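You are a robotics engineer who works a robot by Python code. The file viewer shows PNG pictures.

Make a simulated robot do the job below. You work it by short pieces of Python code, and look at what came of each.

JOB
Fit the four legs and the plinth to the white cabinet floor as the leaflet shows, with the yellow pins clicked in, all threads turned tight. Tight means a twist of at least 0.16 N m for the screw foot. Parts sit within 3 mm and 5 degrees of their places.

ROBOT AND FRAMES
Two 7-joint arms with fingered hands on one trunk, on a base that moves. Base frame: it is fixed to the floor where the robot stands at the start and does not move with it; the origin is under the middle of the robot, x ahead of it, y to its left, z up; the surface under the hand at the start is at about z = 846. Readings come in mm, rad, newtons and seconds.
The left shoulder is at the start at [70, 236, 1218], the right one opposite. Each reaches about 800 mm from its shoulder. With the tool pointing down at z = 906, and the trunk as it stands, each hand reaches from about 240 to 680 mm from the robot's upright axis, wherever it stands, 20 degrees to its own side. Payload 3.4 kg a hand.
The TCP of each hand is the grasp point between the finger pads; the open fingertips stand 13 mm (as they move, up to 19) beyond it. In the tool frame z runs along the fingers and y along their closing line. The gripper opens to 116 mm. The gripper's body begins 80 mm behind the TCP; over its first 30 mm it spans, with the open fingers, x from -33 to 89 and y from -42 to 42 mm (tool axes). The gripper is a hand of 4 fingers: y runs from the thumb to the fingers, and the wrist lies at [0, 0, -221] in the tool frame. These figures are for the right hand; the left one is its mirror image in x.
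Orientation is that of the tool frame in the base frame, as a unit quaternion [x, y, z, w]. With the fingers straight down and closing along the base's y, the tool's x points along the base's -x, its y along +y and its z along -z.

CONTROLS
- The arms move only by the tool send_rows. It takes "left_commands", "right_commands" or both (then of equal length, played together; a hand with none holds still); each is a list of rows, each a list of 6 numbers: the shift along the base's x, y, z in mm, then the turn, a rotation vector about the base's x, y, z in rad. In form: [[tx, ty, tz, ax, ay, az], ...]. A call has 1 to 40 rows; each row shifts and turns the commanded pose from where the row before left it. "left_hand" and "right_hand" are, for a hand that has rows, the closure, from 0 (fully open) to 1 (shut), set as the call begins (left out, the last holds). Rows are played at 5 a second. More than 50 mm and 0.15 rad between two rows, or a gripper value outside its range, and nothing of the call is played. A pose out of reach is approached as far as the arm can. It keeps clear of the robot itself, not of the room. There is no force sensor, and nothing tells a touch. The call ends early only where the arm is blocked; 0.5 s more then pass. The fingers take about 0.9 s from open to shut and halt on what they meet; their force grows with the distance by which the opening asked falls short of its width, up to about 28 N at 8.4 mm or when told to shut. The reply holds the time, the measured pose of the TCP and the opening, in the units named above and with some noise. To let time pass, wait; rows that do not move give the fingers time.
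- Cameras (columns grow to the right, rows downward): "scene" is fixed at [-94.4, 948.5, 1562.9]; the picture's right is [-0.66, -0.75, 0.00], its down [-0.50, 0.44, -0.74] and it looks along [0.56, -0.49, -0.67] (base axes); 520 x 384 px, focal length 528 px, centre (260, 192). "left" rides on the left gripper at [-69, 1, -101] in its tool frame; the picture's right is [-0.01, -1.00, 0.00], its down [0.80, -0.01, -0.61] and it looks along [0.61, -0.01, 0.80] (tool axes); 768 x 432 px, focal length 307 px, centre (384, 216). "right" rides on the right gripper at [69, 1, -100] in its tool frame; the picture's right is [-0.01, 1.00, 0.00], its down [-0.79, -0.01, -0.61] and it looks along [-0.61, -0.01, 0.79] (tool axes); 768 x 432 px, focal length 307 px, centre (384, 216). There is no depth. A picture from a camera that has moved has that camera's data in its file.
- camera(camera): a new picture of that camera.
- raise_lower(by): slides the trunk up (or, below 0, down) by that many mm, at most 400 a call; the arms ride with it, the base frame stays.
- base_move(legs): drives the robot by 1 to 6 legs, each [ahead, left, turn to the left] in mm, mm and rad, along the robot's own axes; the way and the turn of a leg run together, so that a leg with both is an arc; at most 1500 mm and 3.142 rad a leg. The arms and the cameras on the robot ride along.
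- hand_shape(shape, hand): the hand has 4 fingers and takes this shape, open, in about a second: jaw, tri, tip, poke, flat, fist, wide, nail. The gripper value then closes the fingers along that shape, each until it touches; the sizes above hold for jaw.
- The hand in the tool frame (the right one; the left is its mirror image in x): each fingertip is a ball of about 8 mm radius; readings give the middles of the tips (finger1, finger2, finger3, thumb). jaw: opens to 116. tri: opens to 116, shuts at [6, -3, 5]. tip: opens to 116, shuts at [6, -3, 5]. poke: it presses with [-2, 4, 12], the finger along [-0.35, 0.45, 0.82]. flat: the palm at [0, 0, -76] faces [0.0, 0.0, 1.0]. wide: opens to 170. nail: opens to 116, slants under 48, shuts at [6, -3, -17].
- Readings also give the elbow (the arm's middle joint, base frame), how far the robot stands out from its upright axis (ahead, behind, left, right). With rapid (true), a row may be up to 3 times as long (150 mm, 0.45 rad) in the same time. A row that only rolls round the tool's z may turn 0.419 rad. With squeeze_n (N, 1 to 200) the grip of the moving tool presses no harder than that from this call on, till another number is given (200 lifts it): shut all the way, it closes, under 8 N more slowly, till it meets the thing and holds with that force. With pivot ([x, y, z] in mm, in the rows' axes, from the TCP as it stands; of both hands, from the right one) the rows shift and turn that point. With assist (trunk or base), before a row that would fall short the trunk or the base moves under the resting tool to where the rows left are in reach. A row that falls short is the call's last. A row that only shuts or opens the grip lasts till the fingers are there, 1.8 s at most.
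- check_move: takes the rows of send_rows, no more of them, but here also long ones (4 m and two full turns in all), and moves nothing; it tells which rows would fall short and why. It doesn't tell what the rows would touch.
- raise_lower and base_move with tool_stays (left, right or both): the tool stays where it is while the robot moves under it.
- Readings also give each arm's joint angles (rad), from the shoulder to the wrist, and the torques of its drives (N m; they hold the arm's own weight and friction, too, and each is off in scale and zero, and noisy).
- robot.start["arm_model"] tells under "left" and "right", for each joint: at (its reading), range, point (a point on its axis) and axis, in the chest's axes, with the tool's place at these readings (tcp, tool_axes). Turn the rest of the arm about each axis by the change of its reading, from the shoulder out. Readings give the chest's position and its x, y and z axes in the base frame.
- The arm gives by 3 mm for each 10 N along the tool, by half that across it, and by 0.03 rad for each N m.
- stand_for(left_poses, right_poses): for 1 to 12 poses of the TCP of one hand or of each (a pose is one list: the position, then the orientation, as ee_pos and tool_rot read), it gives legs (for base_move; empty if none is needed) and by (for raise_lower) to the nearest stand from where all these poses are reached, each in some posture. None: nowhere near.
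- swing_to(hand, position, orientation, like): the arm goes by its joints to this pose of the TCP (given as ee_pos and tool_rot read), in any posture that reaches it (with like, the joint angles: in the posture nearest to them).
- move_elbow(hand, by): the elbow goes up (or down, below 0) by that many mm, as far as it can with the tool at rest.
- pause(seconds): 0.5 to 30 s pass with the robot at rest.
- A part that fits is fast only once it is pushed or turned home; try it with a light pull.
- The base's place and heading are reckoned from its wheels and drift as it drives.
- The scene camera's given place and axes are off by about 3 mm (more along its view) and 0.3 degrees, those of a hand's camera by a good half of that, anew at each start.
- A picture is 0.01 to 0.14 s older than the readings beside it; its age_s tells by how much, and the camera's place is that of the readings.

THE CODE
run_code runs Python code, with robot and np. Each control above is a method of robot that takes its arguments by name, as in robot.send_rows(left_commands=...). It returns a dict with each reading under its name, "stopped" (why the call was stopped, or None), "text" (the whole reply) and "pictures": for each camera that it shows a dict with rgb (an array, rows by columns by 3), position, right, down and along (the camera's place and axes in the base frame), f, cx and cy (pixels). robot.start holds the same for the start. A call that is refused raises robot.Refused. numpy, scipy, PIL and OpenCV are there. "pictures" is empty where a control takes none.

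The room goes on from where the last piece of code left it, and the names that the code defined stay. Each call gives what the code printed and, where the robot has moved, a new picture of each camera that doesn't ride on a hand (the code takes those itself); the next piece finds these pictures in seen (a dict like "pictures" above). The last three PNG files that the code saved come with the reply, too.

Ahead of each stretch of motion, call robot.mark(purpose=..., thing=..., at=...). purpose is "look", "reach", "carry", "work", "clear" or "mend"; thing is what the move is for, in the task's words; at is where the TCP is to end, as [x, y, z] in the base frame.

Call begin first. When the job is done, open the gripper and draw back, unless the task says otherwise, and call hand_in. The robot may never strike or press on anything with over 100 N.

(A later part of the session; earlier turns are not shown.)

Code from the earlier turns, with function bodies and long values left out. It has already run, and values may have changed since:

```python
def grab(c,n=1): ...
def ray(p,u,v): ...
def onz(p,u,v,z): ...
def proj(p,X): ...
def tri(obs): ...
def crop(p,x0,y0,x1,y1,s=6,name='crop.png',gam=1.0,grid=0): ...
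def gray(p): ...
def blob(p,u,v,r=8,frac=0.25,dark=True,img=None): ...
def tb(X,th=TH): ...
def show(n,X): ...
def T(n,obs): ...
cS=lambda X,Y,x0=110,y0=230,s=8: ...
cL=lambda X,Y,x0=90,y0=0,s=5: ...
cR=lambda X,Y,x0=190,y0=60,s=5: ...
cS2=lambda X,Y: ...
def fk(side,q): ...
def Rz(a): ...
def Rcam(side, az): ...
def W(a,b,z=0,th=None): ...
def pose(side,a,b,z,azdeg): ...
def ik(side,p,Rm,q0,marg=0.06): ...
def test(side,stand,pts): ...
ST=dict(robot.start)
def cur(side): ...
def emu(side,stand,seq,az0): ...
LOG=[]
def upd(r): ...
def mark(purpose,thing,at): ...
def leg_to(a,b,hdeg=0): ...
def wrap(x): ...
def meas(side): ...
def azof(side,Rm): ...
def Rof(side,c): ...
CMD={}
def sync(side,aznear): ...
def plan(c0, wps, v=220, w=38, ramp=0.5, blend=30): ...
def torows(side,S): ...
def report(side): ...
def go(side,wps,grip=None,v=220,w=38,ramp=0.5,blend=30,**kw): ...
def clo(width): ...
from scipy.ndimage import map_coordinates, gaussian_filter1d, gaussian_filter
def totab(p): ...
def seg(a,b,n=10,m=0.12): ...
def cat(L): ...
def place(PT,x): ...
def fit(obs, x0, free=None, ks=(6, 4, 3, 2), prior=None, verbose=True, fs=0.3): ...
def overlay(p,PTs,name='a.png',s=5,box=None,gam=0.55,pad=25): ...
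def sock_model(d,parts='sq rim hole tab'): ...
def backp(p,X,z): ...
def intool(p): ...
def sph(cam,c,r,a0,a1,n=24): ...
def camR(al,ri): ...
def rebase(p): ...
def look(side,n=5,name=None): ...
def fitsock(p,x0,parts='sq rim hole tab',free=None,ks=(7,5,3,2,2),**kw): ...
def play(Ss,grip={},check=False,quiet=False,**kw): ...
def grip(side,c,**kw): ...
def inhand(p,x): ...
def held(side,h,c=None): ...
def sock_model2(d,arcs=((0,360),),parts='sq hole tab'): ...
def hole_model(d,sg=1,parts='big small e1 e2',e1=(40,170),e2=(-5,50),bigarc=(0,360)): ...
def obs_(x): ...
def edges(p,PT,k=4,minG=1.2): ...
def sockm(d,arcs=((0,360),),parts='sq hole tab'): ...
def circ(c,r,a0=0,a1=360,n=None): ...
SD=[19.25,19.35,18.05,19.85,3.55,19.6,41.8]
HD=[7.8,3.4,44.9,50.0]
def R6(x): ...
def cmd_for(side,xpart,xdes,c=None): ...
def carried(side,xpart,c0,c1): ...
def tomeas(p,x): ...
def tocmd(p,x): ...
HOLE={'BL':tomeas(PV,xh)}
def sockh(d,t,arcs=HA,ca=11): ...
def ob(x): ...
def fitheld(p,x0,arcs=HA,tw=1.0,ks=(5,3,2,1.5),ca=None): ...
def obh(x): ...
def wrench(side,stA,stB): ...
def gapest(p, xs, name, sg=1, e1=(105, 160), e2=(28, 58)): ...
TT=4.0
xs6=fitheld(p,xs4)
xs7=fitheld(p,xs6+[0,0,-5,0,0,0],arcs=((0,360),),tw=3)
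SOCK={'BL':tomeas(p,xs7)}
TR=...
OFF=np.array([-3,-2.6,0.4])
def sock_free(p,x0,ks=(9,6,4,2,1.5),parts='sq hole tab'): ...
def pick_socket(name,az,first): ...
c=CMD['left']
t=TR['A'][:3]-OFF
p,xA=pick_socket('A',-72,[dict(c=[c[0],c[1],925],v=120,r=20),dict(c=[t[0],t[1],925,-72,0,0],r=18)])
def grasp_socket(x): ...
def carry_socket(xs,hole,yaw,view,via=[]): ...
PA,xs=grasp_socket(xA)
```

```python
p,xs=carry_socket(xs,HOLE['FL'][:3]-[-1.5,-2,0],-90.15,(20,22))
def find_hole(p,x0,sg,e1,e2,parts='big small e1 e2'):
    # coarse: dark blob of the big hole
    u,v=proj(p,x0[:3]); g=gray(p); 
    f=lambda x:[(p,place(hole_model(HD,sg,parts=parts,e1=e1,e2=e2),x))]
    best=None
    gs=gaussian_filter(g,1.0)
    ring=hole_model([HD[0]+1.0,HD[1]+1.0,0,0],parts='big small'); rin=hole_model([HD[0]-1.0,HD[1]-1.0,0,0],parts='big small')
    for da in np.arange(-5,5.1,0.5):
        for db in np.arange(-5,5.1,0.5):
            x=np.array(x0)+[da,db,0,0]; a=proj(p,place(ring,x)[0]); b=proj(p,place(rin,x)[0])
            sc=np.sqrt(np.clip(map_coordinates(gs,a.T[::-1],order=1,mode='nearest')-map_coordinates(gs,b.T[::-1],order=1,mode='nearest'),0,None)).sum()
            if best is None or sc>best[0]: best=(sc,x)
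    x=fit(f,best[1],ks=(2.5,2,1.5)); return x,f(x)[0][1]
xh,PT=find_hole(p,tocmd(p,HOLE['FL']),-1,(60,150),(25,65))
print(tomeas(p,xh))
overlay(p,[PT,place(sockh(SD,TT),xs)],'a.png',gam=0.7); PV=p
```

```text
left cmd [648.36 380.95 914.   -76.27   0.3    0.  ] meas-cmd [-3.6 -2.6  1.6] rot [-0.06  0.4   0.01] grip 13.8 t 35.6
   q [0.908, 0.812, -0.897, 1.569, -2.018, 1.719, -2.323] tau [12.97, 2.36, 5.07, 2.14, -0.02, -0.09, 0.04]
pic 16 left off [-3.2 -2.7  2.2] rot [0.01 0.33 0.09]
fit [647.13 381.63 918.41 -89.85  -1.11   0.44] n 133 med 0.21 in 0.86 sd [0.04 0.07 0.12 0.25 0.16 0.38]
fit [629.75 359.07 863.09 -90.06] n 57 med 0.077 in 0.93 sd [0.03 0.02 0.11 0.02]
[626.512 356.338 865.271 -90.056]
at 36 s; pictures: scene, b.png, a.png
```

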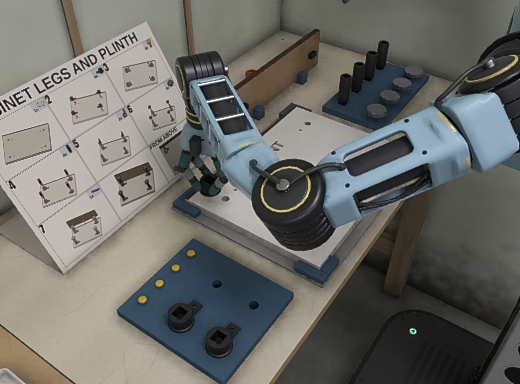

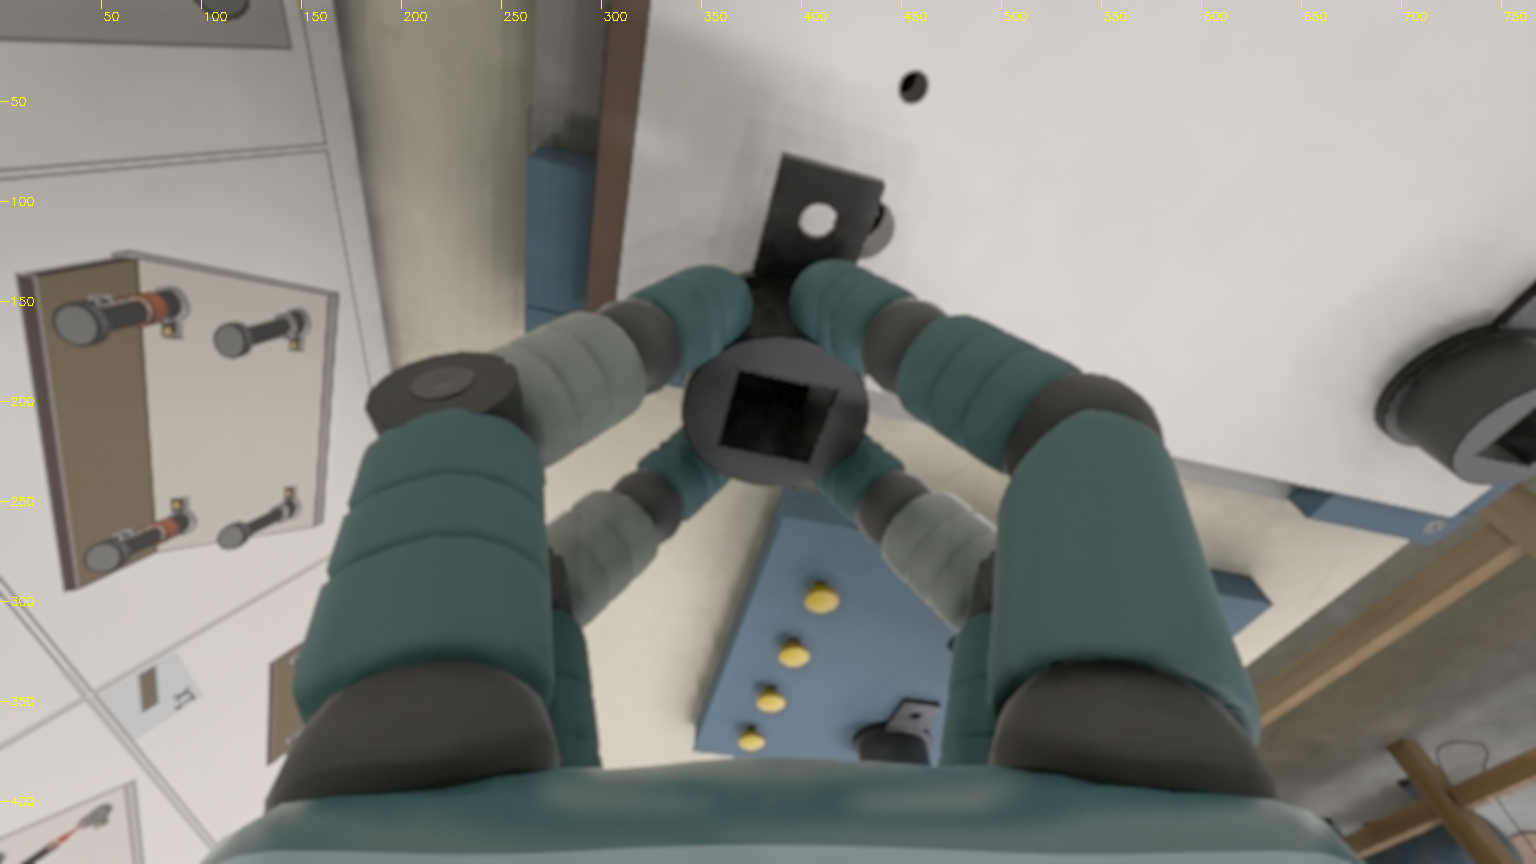

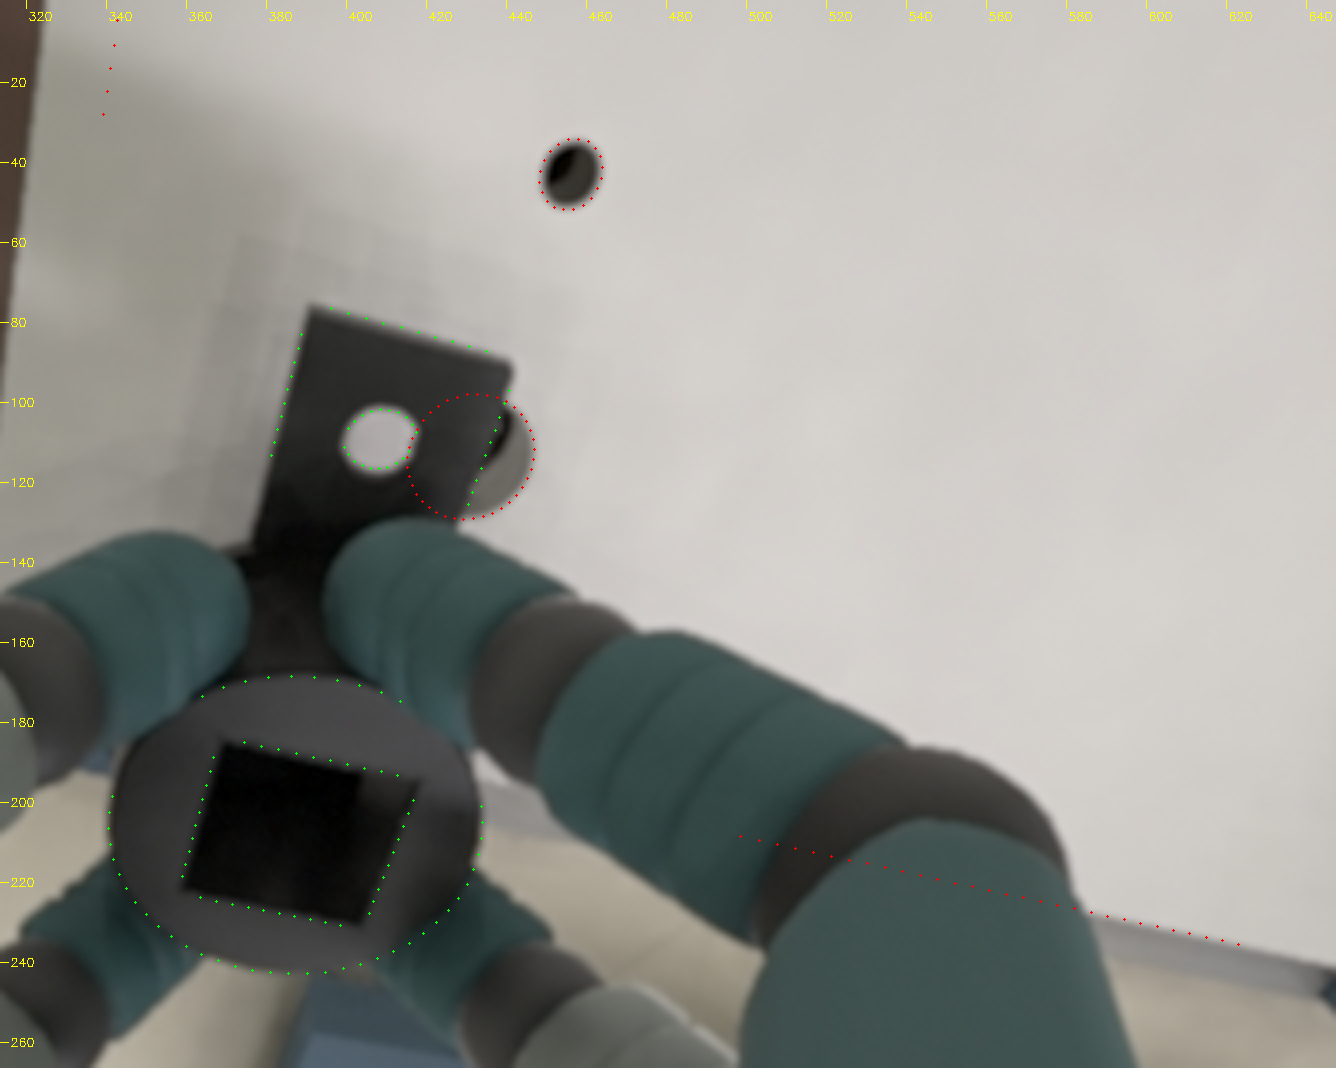

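```python
def obh(x): return [(PV,place(cat([hole_model([HD[0],HD[1],HD[2],x[4]],-1,parts='small e1 e2',e1=(128,165),e2=(5,55)),circ([0,0,0],HD[0],195,335,20)]),x[:4]))]
o2=onz(PV,319,50,xh[2])[0]-xh[0]; print(o2)
X=fit(obh,np.r_[xh,o2],ks=(2.5,2,1.5)); xh=X[:4]; O2F=X[4]
overlay(PV,[obh(X)[0][1]],'b.png',gam=0.7)
HOLE['FL']=tomeas(PV,xh)
def flat_tilt(az): # tilt that the fit reports for a flat socket
    return (Rz(np.radians(az+79))@[-0.6,-0.4,0])[:2]
def hover_socket(xs,xh,h=17):
    c0=CMD['left'].copy(); az=c0[3]+xh[3]-xs[3]
    tl=0.6*flat_tilt(az)+0.4*xs[4:6]; xd=np.r_[0,0,0,xh[3],tl]
    xd[:3]=np.array(xh[:3])+[0,0,h]-R6(xd)@[0,0,-24]
    cn=cmd_for('left',xs,xd)
    go('left',[dict(c=np.r_[cn[:2],cn[2]+5,cn[3:]],r=8),cn],v=60)
    p=look('left'); return p,fitheld(p,carried('left',xs,c0,CMD['left']),tw=2)
def board_at(p,name,sg,o2,e1,e2):
    f=lambda x:[(p,place(hole_model([HD[0],HD[1],HD[2],o2],sg,parts='e1 e2',e1=e1,e2=e2),x))]
    xp=tocmd(p,HOLE[name]); x=fit(f,xp,free=[0,1,3],ks=(3,2,1.5)); print('pred',xp); return x,f(x)[0][1]
p,xs=hover_socket(xs,xh,15)
xh2,PT=board_at(p,'FL',-1,O2F,(105,140),(25,55)); bot=xs[:3]+R6(xs)@[0,0,-24]; print('bot',bot,'err',xh2[:3]-bot)
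overlay(p,[PT,place(hole_model(HD,parts='small'),xh2),place(sockh(SD,TT),xs)],'a.png',gam=0.7)
```

```text
57.329736957330965
fit [629.73 359.08 863.07 -90.07  57.08] n 81 med 0.06 in 1.0 sd [0.02 0.02 0.08 0.01 0.04]
left cmd [630.97 358.75 897.66 -76.49   0.61  -0.53] meas-cmd [-2.5 -2.7  0.2] rot [-0.37 -0.04 -0.28] grip 13.7 t 37.2
   q [0.855, 0.815, -0.92, 1.66, -2.042, 1.682, -2.248] tau [11.49, 2.6, 5.17, 2.27, 0.08, -0.11, 0.01]
pic 17 left off [-2.  -2.1  0.7] rot [-0.41 -0.02 -0.23]
fit [629.67 359.42 902.16 -90.37  -1.05  -0.37] n 132 med 0.177 in 0.86 sd [0.04 0.06 0.09 0.19 0.14 0.32]
numpy/_core/fromnumeric.py:3860: RuntimeWarning: Mean of empty slice.
  return _methods._mean(a, axis=axis, dtype=dtype,
numpy/_core/_methods.py:144: RuntimeWarning: invalid value encountered in scalar divide
  ret = ret.dtype.type(ret / rcount)
code15:61: RuntimeWarning: Mean of empty slice.
  print('fit',np.round(x,2),'n',len(r),'med',round(np.median(np.abs(r)),3),'in',round((np.abs(r)<0.7).mean(),2),'sd',None if sd is None else np.round(sd,2))
fit [628.33 172.82 864.53 -90.09] n 0 med nan in nan sd None
pred [628.546 358.448 864.526 -90.072]
bot [629.819 358.977 878.167] err [  -1.488 -186.161  -13.641]
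at 37 s; pictures: scene, b.png, a.png
```

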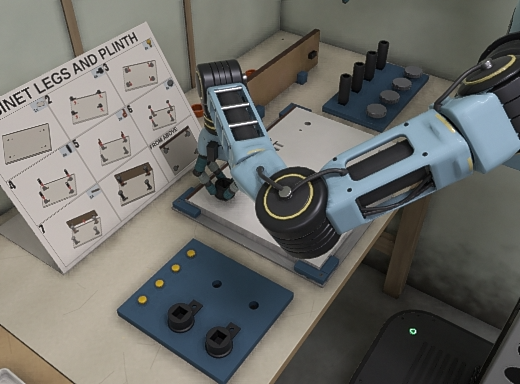

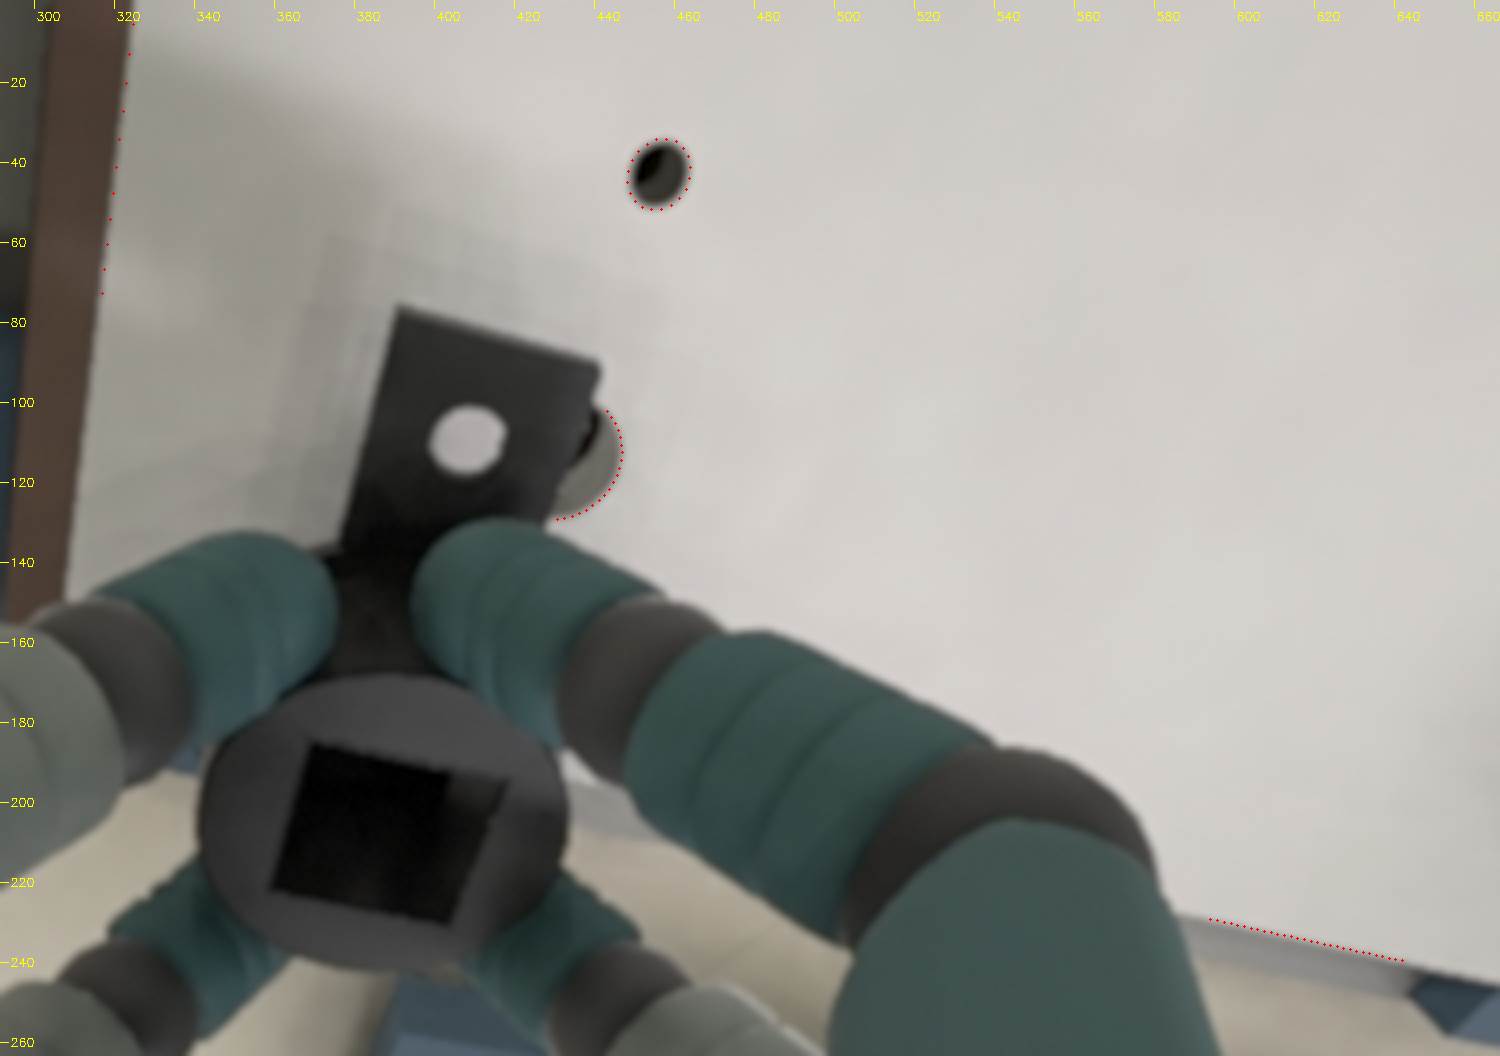

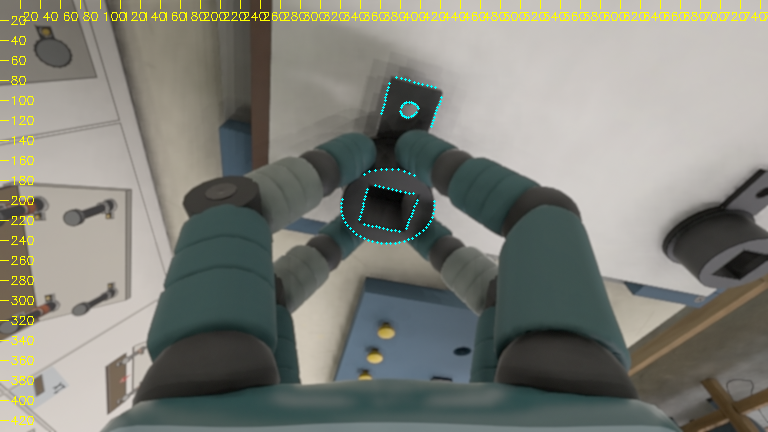

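```python
def visible_board(p,PT,inward):
    uv=proj(p,PT[0]+3.0*inward); uo=proj(p,PT[0]-2.0*inward); I=p['f32']; H,Wd=I.shape[:2]
    ok=(uv[:,0]>4)&(uv[:,0]<Wd-5)&(uv[:,1]>4)&(uv[:,1]<H-5)&((PT[0]-p['position'])@p['along']>20)
    g=gray(p); ref=np.percentile(g[:100],85)
    def col(u): return np.stack([map_coordinates(I[:,:,c],u.T[::-1],order=1,mode='nearest') for c in range(3)],1)
    a=col(uv); o=col(uo)
    ok&=(a.mean(1)>0.62*ref)&(a[:,0]>a[:,1]*0.985)&(a[:,2]>a[:,0]*0.88)
    ok&=~((o[:,1]>o[:,0]*1.05)&(o[:,1]>o[:,2]*0.95))
    ok[1:-1]&=ok[2:]&ok[:-2]
    return ok
def board_at(p,name,sg,o2,arc=None,zw=0.0,xp=None):
    xp=tocmd(p,HOLE[name]) if xp is None else xp
    E1=seg([-HD[2],-sg*(o2-5),0],[-HD[2],sg*200,0],n=90,m=0); E2=seg([-HD[2]+5,-sg*o2,0],[75,-sg*o2,0],n=50,m=0)
    k1=visible_board(p,place(E1,xp),R6(xp)@[1,0,0]); k2=visible_board(p,place(E2,xp),R6(xp)@[0,sg,0])
    L=[(E1[0][k1],E1[1][k1]),(E2[0][k2],E2[1][k2])]
    if arc is not None: L.append(circ([32,0,0],HD[1],*arc,n=20))
    M=cat(L); f=lambda x:[(p,place(M,x))]
    x=fit(f,xp,ks=(4,2.5,1.5),prior=lambda x:np.array([0.1,0.1,zw or 30,0.1])*(x-xp)); print('pred',xp,k1.sum(),k2.sum()); return x,f(x)[0][1]
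xh2,PT=board_at(p,'FL',-1,O2F); print('bot',bot,'err',xh2[:3]-bot)
overlay(p,[PT,place(hole_model(HD,parts='small'),xh2),place(sockh(SD,TT),xs)],'a.png',gam=0.7)
overlay(p,[place(hole_model(HD,parts='small'),xh2)],'b.png',gam=0.7,s=14,pad=20)
```

```text
fit [628.61 357.79 864.53 -90.18] n 32 med 0.051 in 0.97 sd [0.02 0.03 0.   0.01]
pred [628.546 358.448 864.526 -90.072] 24 6
bot [629.819 358.977 878.167] err [ -1.213  -1.183 -13.641]
at 37 s; pictures: a.png, b.png
```

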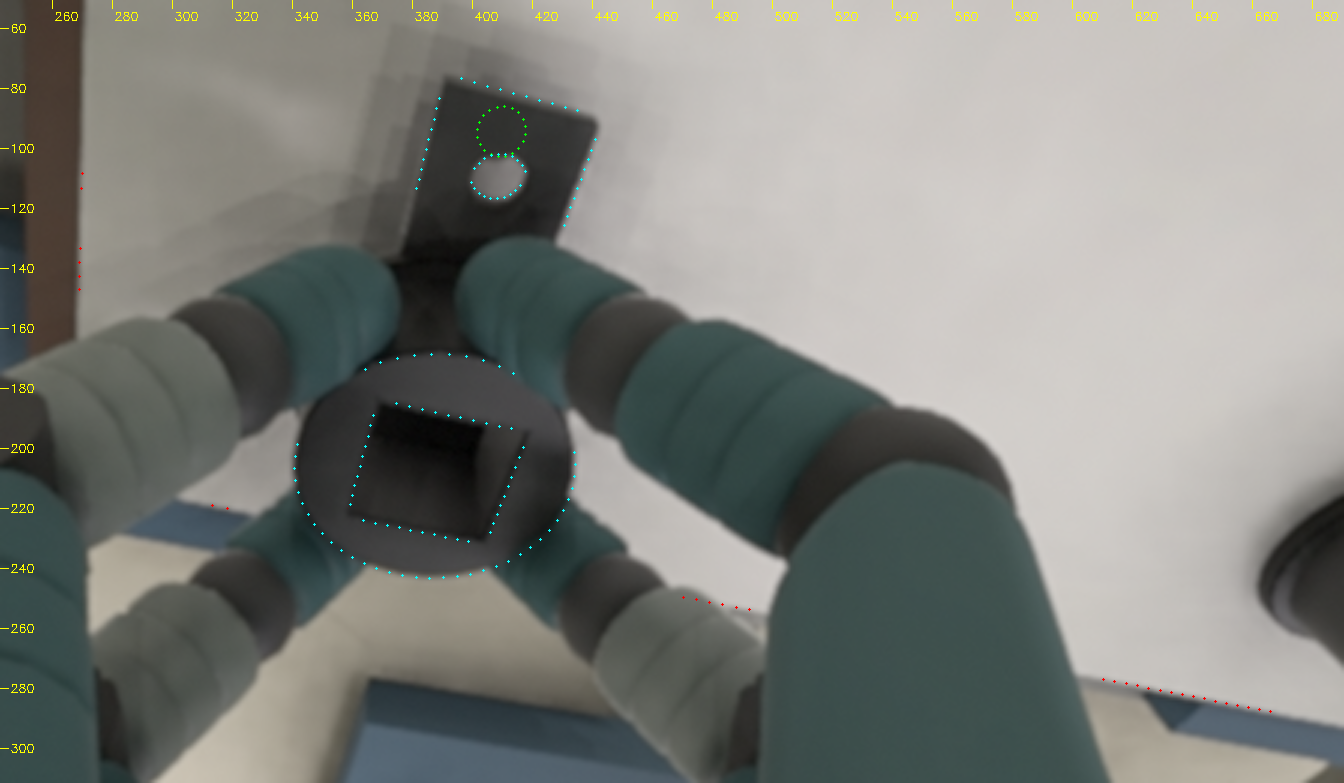

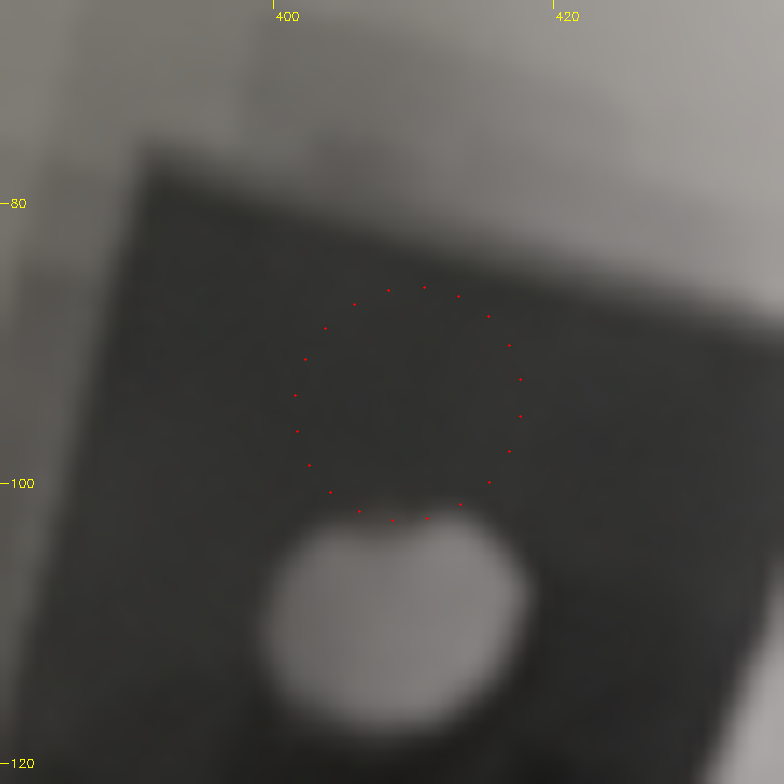

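```python
def seat_socket(xs,d,gap,dyaw=0):
    c0=CMD['left'].copy(); f0=LOG[-1]
    c1=c0+[d[0],d[1],-1.5,dyaw,0,0]
    mark('carry','leg socket',W(c1[0],c1[1],c0[2]-gap))
    go('left',[dict(c=c1,r=0.5),c1+[0,0,1.5-gap-2.0,0,0,0]],v=16,ramp=0.3)
    print('F',wrench('left',f0,LOG[-1]))
    p=look('left'); x=fitheld(p,carried('left',xs,c0,CMD['left'])+[0,0,0.5,0,0,0],tw=2)
    return p,x
p,xs=seat_socket(xs,(-0.85,-0.4),14.5,0.1)
bot=xs[:3]+R6(xs)@[0,0,-24]
xh3,PT=board_at(p,'FL',-1,O2F,zw=0.01,xp=np.r_[bot,xh2[3]]); print(bot,xs[3]-xh3[3])
overlay(p,[place(sockh(SD,TT),xs)],'a.png',s=6,gam=0.6)
```

```text
left cmd [630.12 358.35 881.16 -76.39   0.61  -0.53] meas-cmd [-2.9 -1.6  2.8] rot [-0.05 -0.2   0.13] grip 13.6 t 39.0
   q [0.834, 0.812, -0.935, 1.646, -2.065, 1.649, -2.244] tau [9.8, 2.32, 3.43, 1.36, 0.18, 0.07, -0.01]
F [-0.672  0.098 -4.336]
pic 18 left off [-1.9 -2.   2.5] rot [-0.05 -0.25  0.11]
fit [629.08 358.69 886.3  -90.38  -0.46  -0.42] n 133 med 0.222 in 0.87 sd [0.05 0.07 0.11 0.18 0.15 0.25]
fit [628.86 358.62 861.58 -90.2 ] n 32 med 0.042 in 1.0 sd [0.21 0.58 0.62 0.01]
pred [629.252 358.496 862.303 -90.183] 27 1
[629.252 358.496 862.303] -0.18191632758168907
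at 39 s; pictures: scene, a.png
```

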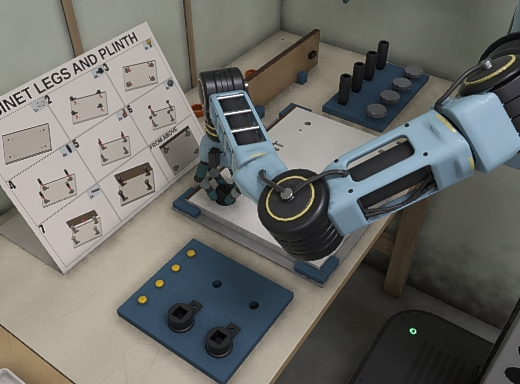

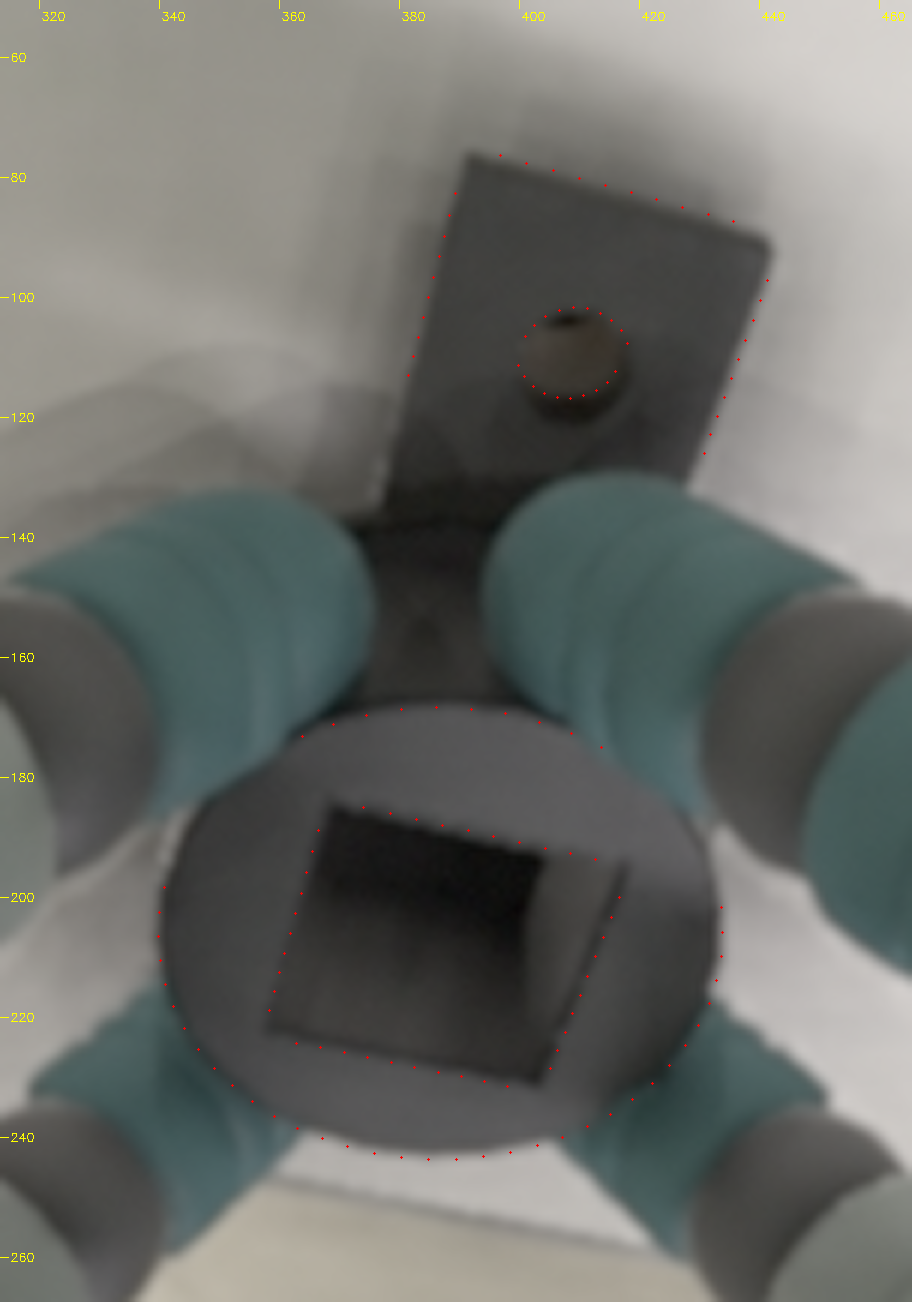

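```python
def release_socket(name,xs,sg,o2):
    mark('clear','leg socket',W(*(CMD['left'][:3])))
    grip('left',clo(46),quiet=True)
    p=look('left'); x=fitheld(p,xs+[0,0,1.5,0,0,0],arcs=((0,360),),tw=3)
    bot=x[:3]+R6(x)@[0,0,-24]
    xh3,PT=board_at(p,name,sg,o2,zw=0.01,xp=np.r_[bot,HOLE[name][3]]); print('bot',bot,'yaw err',x[3]-xh3[3])
    overlay(p,[place(sockh(SD,TT,((0,360),)),x)],'b.png',s=5,gam=0.6); SOCK[name]=tomeas(p,x)
    return x[3]-xh3[3]
e=release_socket('FL',xs,-1,O2F)
if abs(e)<1.3:
    OFF=np.array([-3,-1,-0.5]); c=CMD['left']; t=TR['C'][:3]+[1,1,0]-OFF; TR['C'][:2]+=1
    p,xC=pick_socket('C',-72,[dict(c=[c[0],c[1],925],v=120,r=20),dict(c=[t[0],t[1],925,-72,0,0],r=18)])
```

```text
pic 19 left off [-1.8 -2.3  0.4] rot [-0.14 -0.02  0.07]
fit [629.33 358.22 888.58 -90.64  -0.41  -0.38] n 148 med 0.198 in 0.88 sd [0.04 0.05 0.08 0.11 0.1  0.16]
fit [629.49 358.04 864.44 -90.23] n 36 med 0.025 in 1.0 sd [0.38 0.37 0.39 0.  ]
pred [629.494 358.045 864.586 -90.072] 32 0
bot [629.494 358.045 864.586] yaw err -0.40525984543666027
left cmd [519.7 617.3 903.  -72.    0.    0. ] meas-cmd [-1.5 -2.5 -1.5] rot [-0.32 -0.01  0.  ] grip 47.0 t 42.6
   q [0.522, 1.613, -0.838, 1.684, -1.567, 1.251, -2.74] tau [5.84, 8.47, 5.26, -0.15, -0.01, -0.08, 0.05]
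pic 20 left off [-1.9 -2.4 -1.4] rot [-0.33 -0.05  0.01]
fit [519.05 616.98 881.54 -90.11] n 141 med 0.259 in 0.79 sd [0.06 0.09 0.21 0.11]
at 43 s; pictures: scene, b.png, a.png
```

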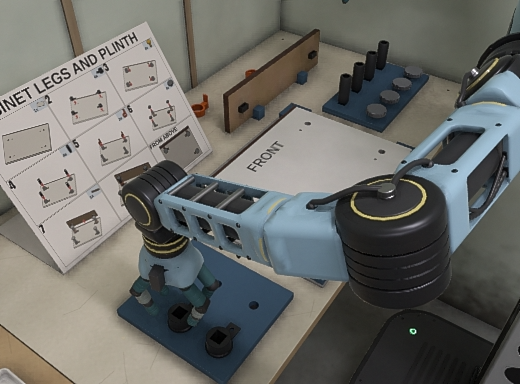

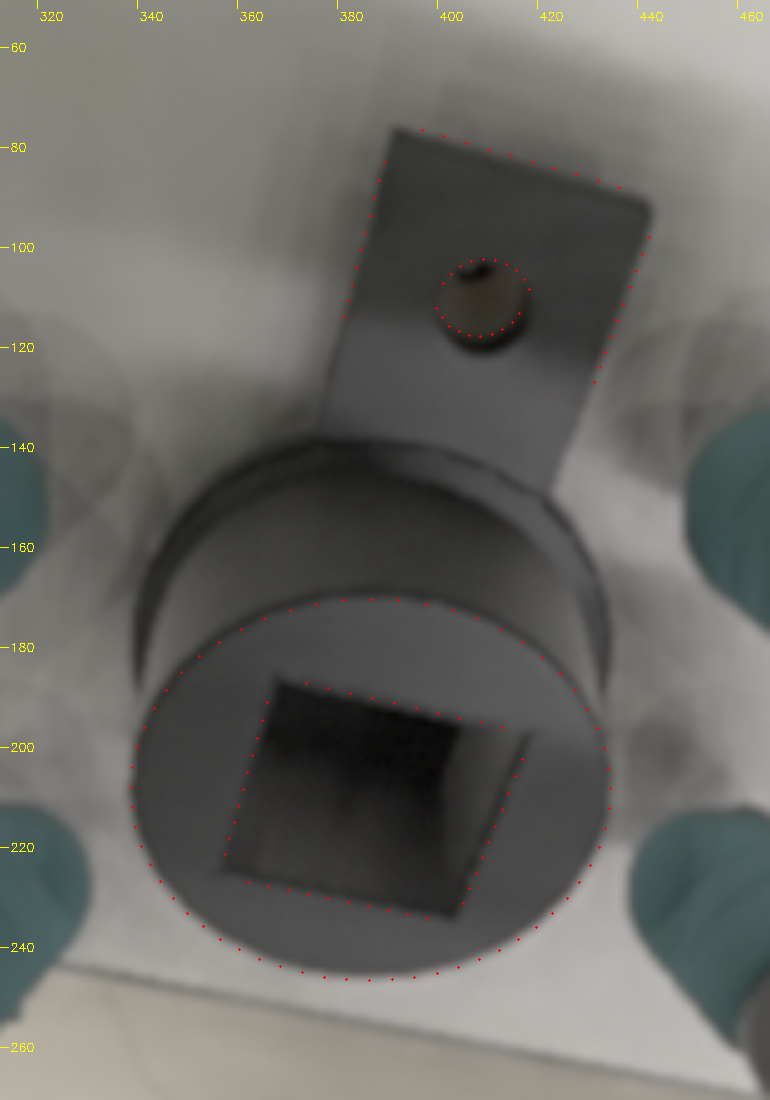

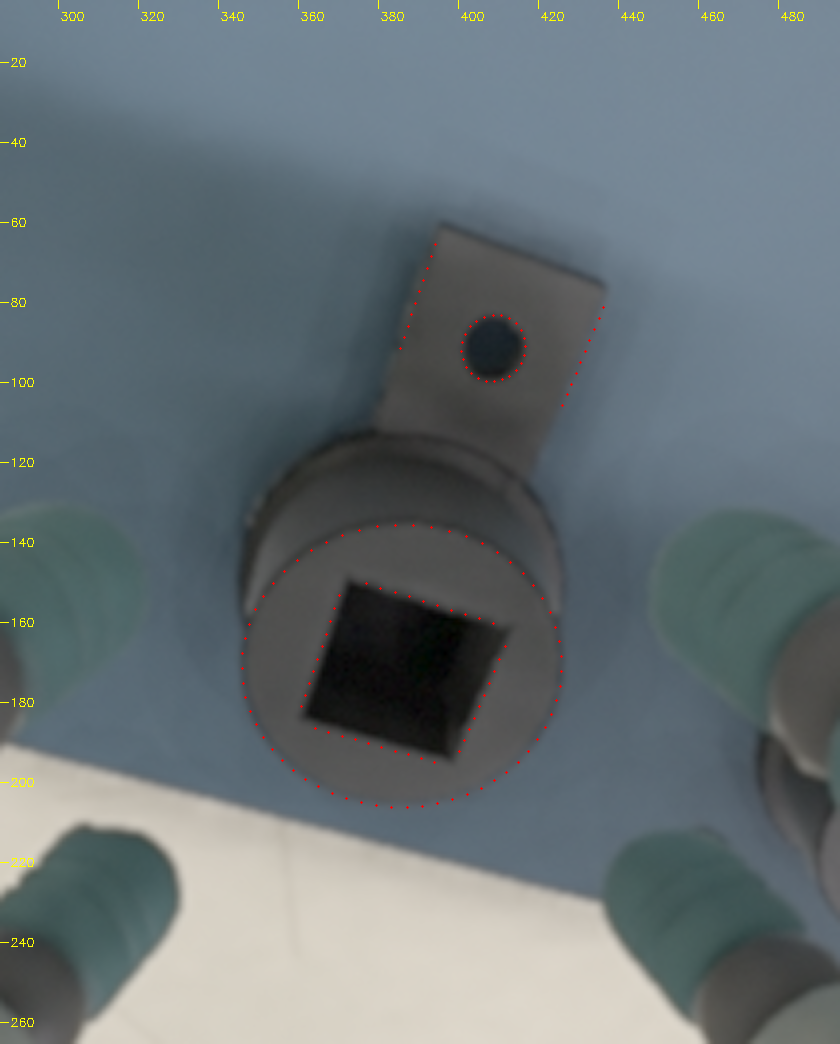

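```python
PC,xs=grasp_socket(xC)
HOLE['FR']=HOLE['FL']+[-0.7,-310,0,180]; HOLE['BR']=HOLE['BL']+[-0.7,-310,0,180]
c0=CMD['left'].copy(); az=c0[3]+89.85-xs[3]; h=HOLE['FR'][:3]+[2,2,0]
S=plan(c0,[dict(c=[c0[0],c0[1],c0[2]+17],v=50,r=3),dict(c=[c0[0],c0[1],932],r=22),[h[0]+19,h[1]-22,925,az,0,0],[h[0]+19,h[1]-22,914,az,0,0]],w=41)
play({'left':S},check=True)
```

```text
left cmd [518.67 617.18 877.54 -72.     0.     0.  ] meas-cmd [-1.8 -2.7 -0.6] rot [-0.25  0.07  0.  ] grip 15.0 t 45.9
   q [0.494, 1.576, -0.86, 1.656, -1.597, 1.201, -2.738] tau [6.39, 8.64, 5.49, -0.27, 0.06, -0.01, 0.03]
pic 21 left off [-1.7 -2.9 -0.1] rot [-0.22 -0.01 -0.04]
fit [519.82 617.46 880.83 -85.32   0.04  10.22] n 81 med 0.468 in 0.65 sd [0.16 0.27 0.4  0.75 0.52 1.53]
inhand [  0.089   1.18    3.293 -13.317] [[-18.6, 15.5, 4.3], [19.0, 15.6, 4.8], [18.9, -11.6, 3.6], [-19.5, -13.1, 4.4]]
26 rows: every row is in reach
left fingertips at the last pose, as now bent (base frame): [[597.0, 191.0, 911.0], [613.0, 156.0, 910.0], [638.0, 169.0, 910.0], [622.0, 203.0, 911.0]]
at 46 s; pictures: scene, a.png
```

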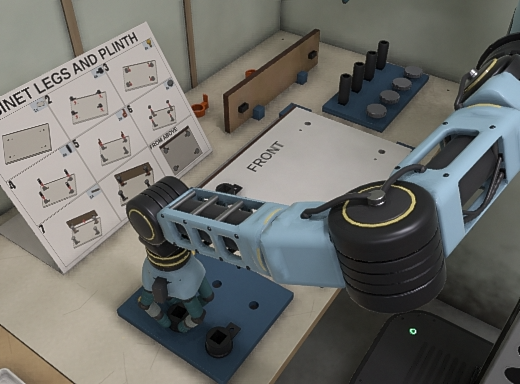

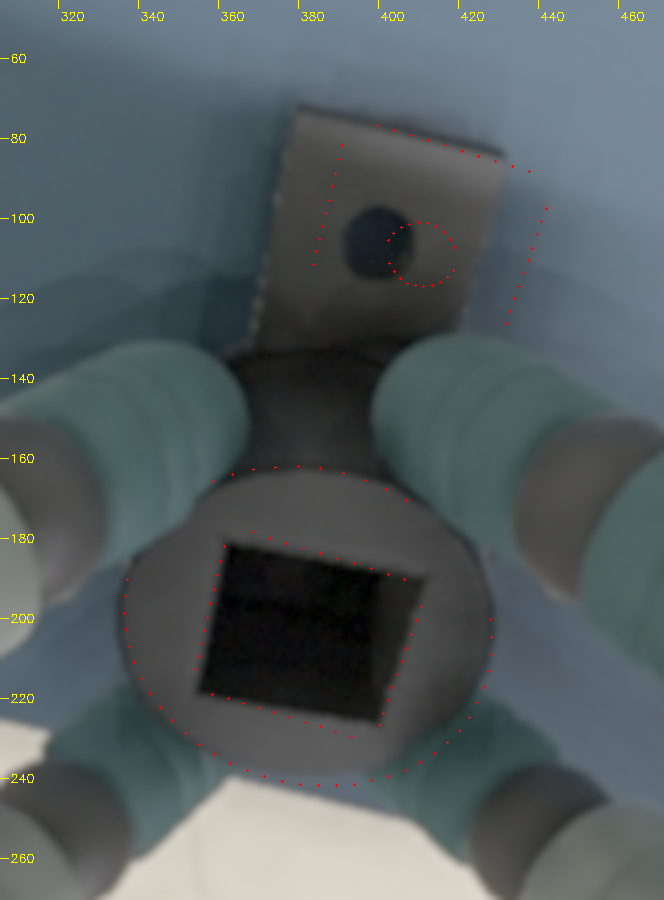

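```python
def score(p,PT,k=1.5):
    e,n,ok=edges(p,PT,k); r=np.abs(((proj(p,PT[0])-e)*n).sum(1)); return ((r<0.6)&ok).mean()
def fitheld_ms(p,x0,yaws=(-3,0,3,6,9),**kw):
    import io,contextlib
    best=None
    for dy in yaws:
        x=np.r_[x0,0,0][:6]+[0,0,0,dy,0,0]
        with contextlib.redirect_stdout(io.StringIO()):
            x=fitheld(p,x,tw=20,ks=(5,3,2),**kw); x=fitheld(p,x,tw=2,ks=(2,1.5),**kw)
        s=score(p,place(sockh(SD,TT),x))
        if best is None or s>best[0]: best=(s,x)
    print('held',np.round(best[1],2),'score',round(best[0],2)); return best[1]
def grasp_socket(x):
    az=CMD['left'][3]; t=np.array(x[:3])-Rz(np.radians(az))@[0.3,0.3,4.0]
    go('left',[dict(c=[t[0],t[1],t[2]+16],r=6),t],v=70,quiet=True)
    grip('left',1.0,squeeze_n=10)
    p=look('left'); xs=fitheld_ms(p,x[:4]); print('inhand',inhand(p,xs))
    overlay(p,[place(sockh(SD,TT),xs)],'a.png',s=4,pad=30)
    return p,xs
def carry_socket(xs,hole,yaw,view):
    c0=CMD['left'].copy(); az=c0[3]+yaw-xs[3]
    mark('carry','leg socket',W(hole[0],hole[1],883))
    v=np.array(hole[:2])+view
    go('left',[dict(c=[c0[0],c0[1],c0[2]+17],v=50,r=3),dict(c=[c0[0],c0[1],932],r=22),dict(c=[v[0],v[1],926,az,0,0],r=12),[v[0],v[1],914,az,0,0]],w=41)
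    p=look('left',name='b.png'); xs2=fitheld_ms(p,carried('left',xs,c0,CMD['left']),yaws=(-1.5,0,1.5))
    return p,xs2
xs=fitheld_ms(PC,xC)
if abs(xs[4])<2.5 and abs(xs[5])<2.5:
    p,xs=carry_socket(xs,h,89.85,(19,-22)); PV=p
    xh,PT=find_hole(p,tocmd(p,HOLE['FR']),1,(60,150),(25,65),parts='big small')
    print(tomeas(p,xh)); overlay(p,[PT,place(sockh(SD,TT),xs)],'a.png',gam=0.7)
```

```text
held [519.77 616.93 881.45 -83.22  -1.24   0.22] score 0.7
left cmd [646.8   26.34 914.   101.07   0.     0.  ] meas-cmd [-0.3 -3.5 -2. ] rot [ 0.07 -0.25 -0.32] grip 15.1 t 51.9
   q [1.15, -0.197, -1.133, 0.883, -2.225, 1.669, 1.143] tau [14.87, -2.98, 3.37, 2.84, 0.09, 0.03, -0.01]
pic 22 left off [ 0.1 -4.7 -0.9] rot [ 0.09 -0.16 -0.29]
held [645.75  26.76 917.72  90.63   1.24  -0.42] score 0.84
fit [626.59  51.18 864.4   89.83] n 56 med 0.089 in 1.0 sd [0.02 0.03 0.12 0.05]
[626.711  46.437 863.519  89.827]
at 52 s; pictures: scene, b.png, a.png
```

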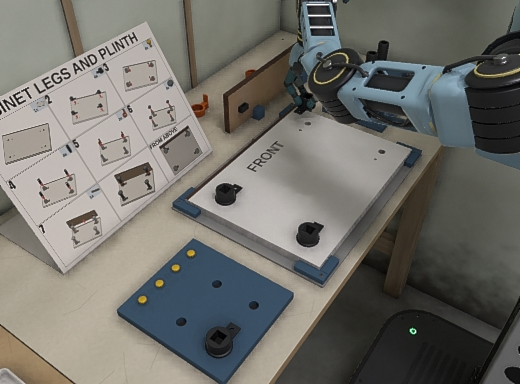

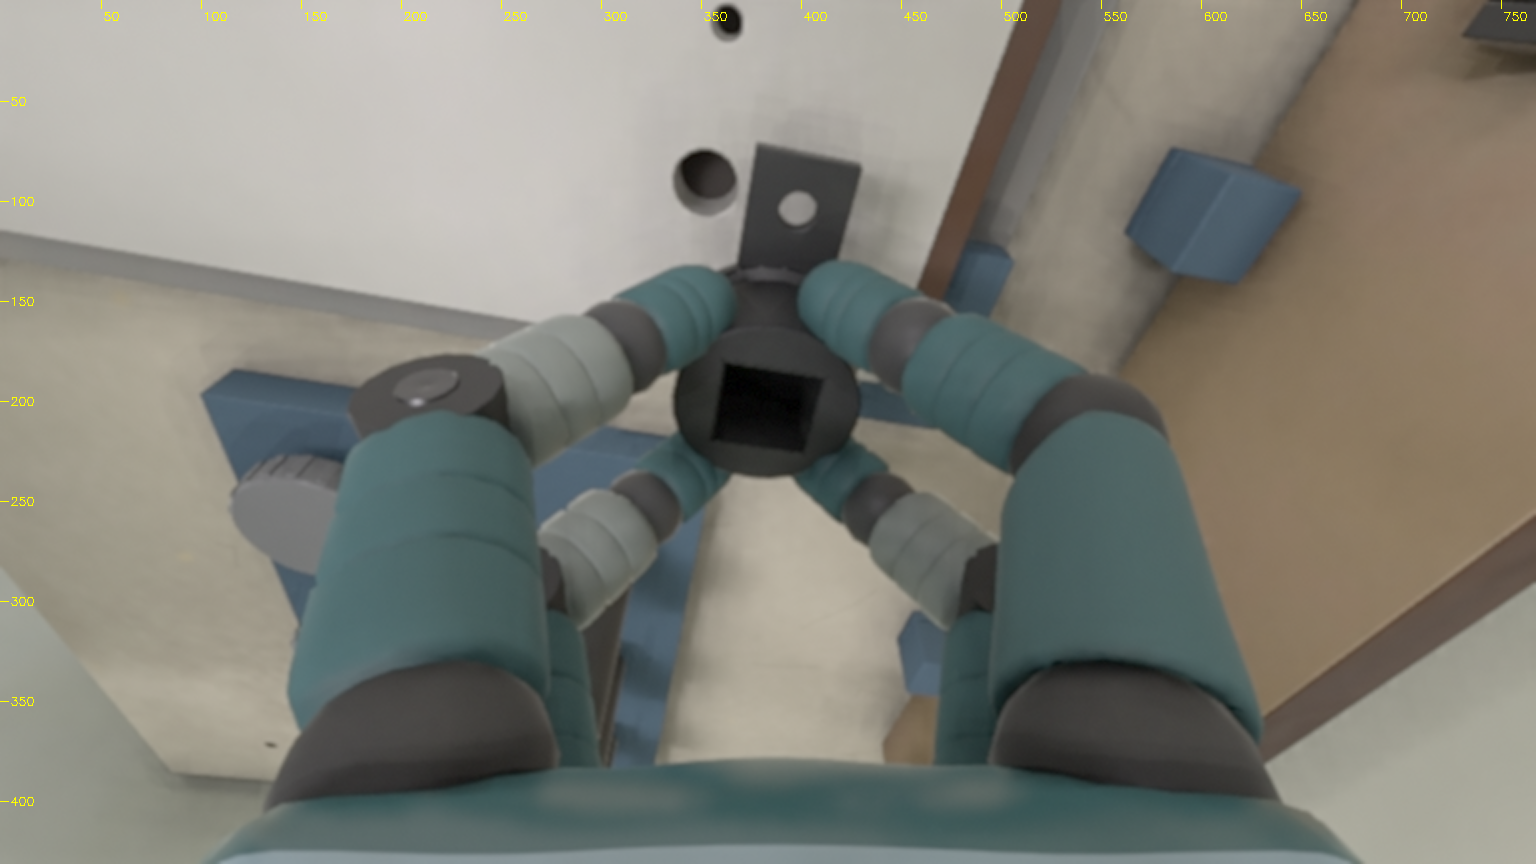

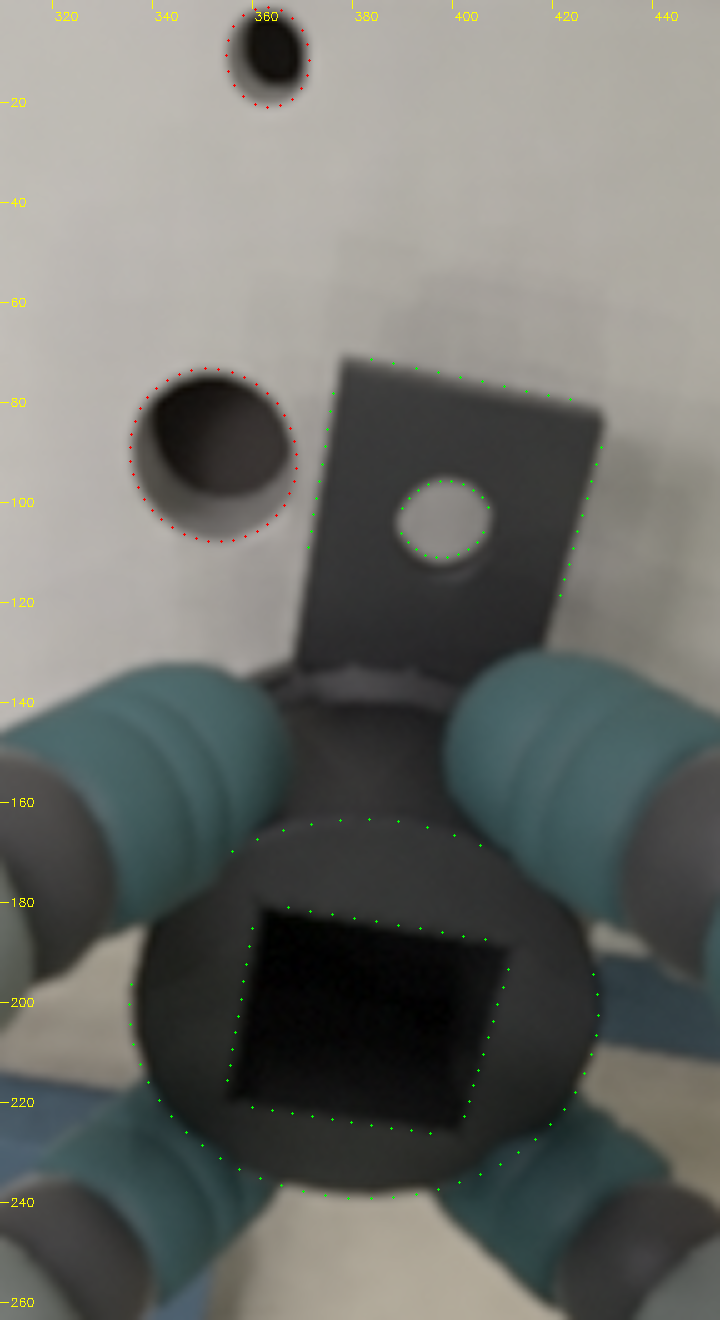

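```python
HOLE['FR']=tomeas(PV,xh)
def visible_board(p,PT,inward):
    uv=proj(p,PT[0]+3.0*inward); uo=proj(p,PT[0]-2.0*inward); I=p['f32']; H,Wd=I.shape[:2]
    ok=(uv[:,0]>4)&(uv[:,0]<Wd-5)&(uv[:,1]>4)&(uv[:,1]<H-5)&((PT[0]-p['position'])@p['along']>20)
    g=gray(p); ref=np.percentile(g[:100],85)
    def col(u): return np.stack([map_coordinates(I[:,:,c],u.T[::-1],order=1,mode='nearest') for c in range(3)],1)
    a=col(uv); o=col(uo)
    ok&=(a.mean(1)>0.55*ref)&(a[:,0]>a[:,1]*0.975)&(a[:,2]>a[:,0]*0.8)
    ok&=~((o[:,1]>o[:,0]*1.05)&(o[:,1]>o[:,2]*0.95))
    ok[1:-1]&=ok[2:]&ok[:-2]
    return ok
def hover_check(name,xs,xh,PV,sg,o2):
    p,xs=hover_socket(xs,xh,14)
    xp=np.array(xh)+np.r_[0.5*(PV['off']-p['off']),0]
    xh2,PT=board_at(p,name,sg,o2,xp=xp); bot=xs[:3]+R6(xs)@[0,0,-24]; print('bot',bot,'err',xh2[:3]-bot,'yaw',xh2[3]-xs[3])
    overlay(p,[PT,place(hole_model(HD,parts='small'),xh2),place(sockh(SD,TT),xs)],'a.png',gam=0.7)
    overlay(p,[place(hole_model(HD,parts='small'),xh2)],'b.png',gam=0.7,s=12,pad=18)
    return p,xs,xh2,bot
board_at(PV,'FR',1,O2F,xp=xh)
p,xs,xh2,bot=hover_check('FR',xs,xh,PV,1,O2F)
```

```text
fit [626.86  51.16 864.4   89.82] n 72 med 0.032 in 0.99 sd [0.01 0.01 0.   0.01]
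pred [626.591  51.18  864.403  89.827] 46 24
left cmd [627.63  50.37 898.67 100.28  -0.38   0.5 ] meas-cmd [-1.2 -1.5  0.7] rot [-0.01  0.08  0.06] grip 14.9 t 54.8
   q [1.065, -0.052, -1.145, 1.119, -2.218, 1.705, 1.199] tau [13.72, -2.15, 3.84, 2.89, 0.03, 0.02, -0.01]
pic 23 left off [-0.6 -2.4  1. ] rot [0.07 0.05 0.07]
fit [626.74  50.97 902.77  90.62   0.53  -0.05] n 135 med 0.23 in 0.86 sd [0.06 0.09 0.14 0.19 0.22 0.31]
fit [627.88  48.76 863.44  89.88] n 65 med 0.074 in 0.98 sd [0.02 0.05 0.   0.02]
pred [626.968  50.018 863.437  89.827] 31 30
bot [626.766  51.192 878.767] err [  1.114  -2.433 -15.331] yaw -0.7327115823562309
at 55 s; pictures: scene, a.png, b.png
```

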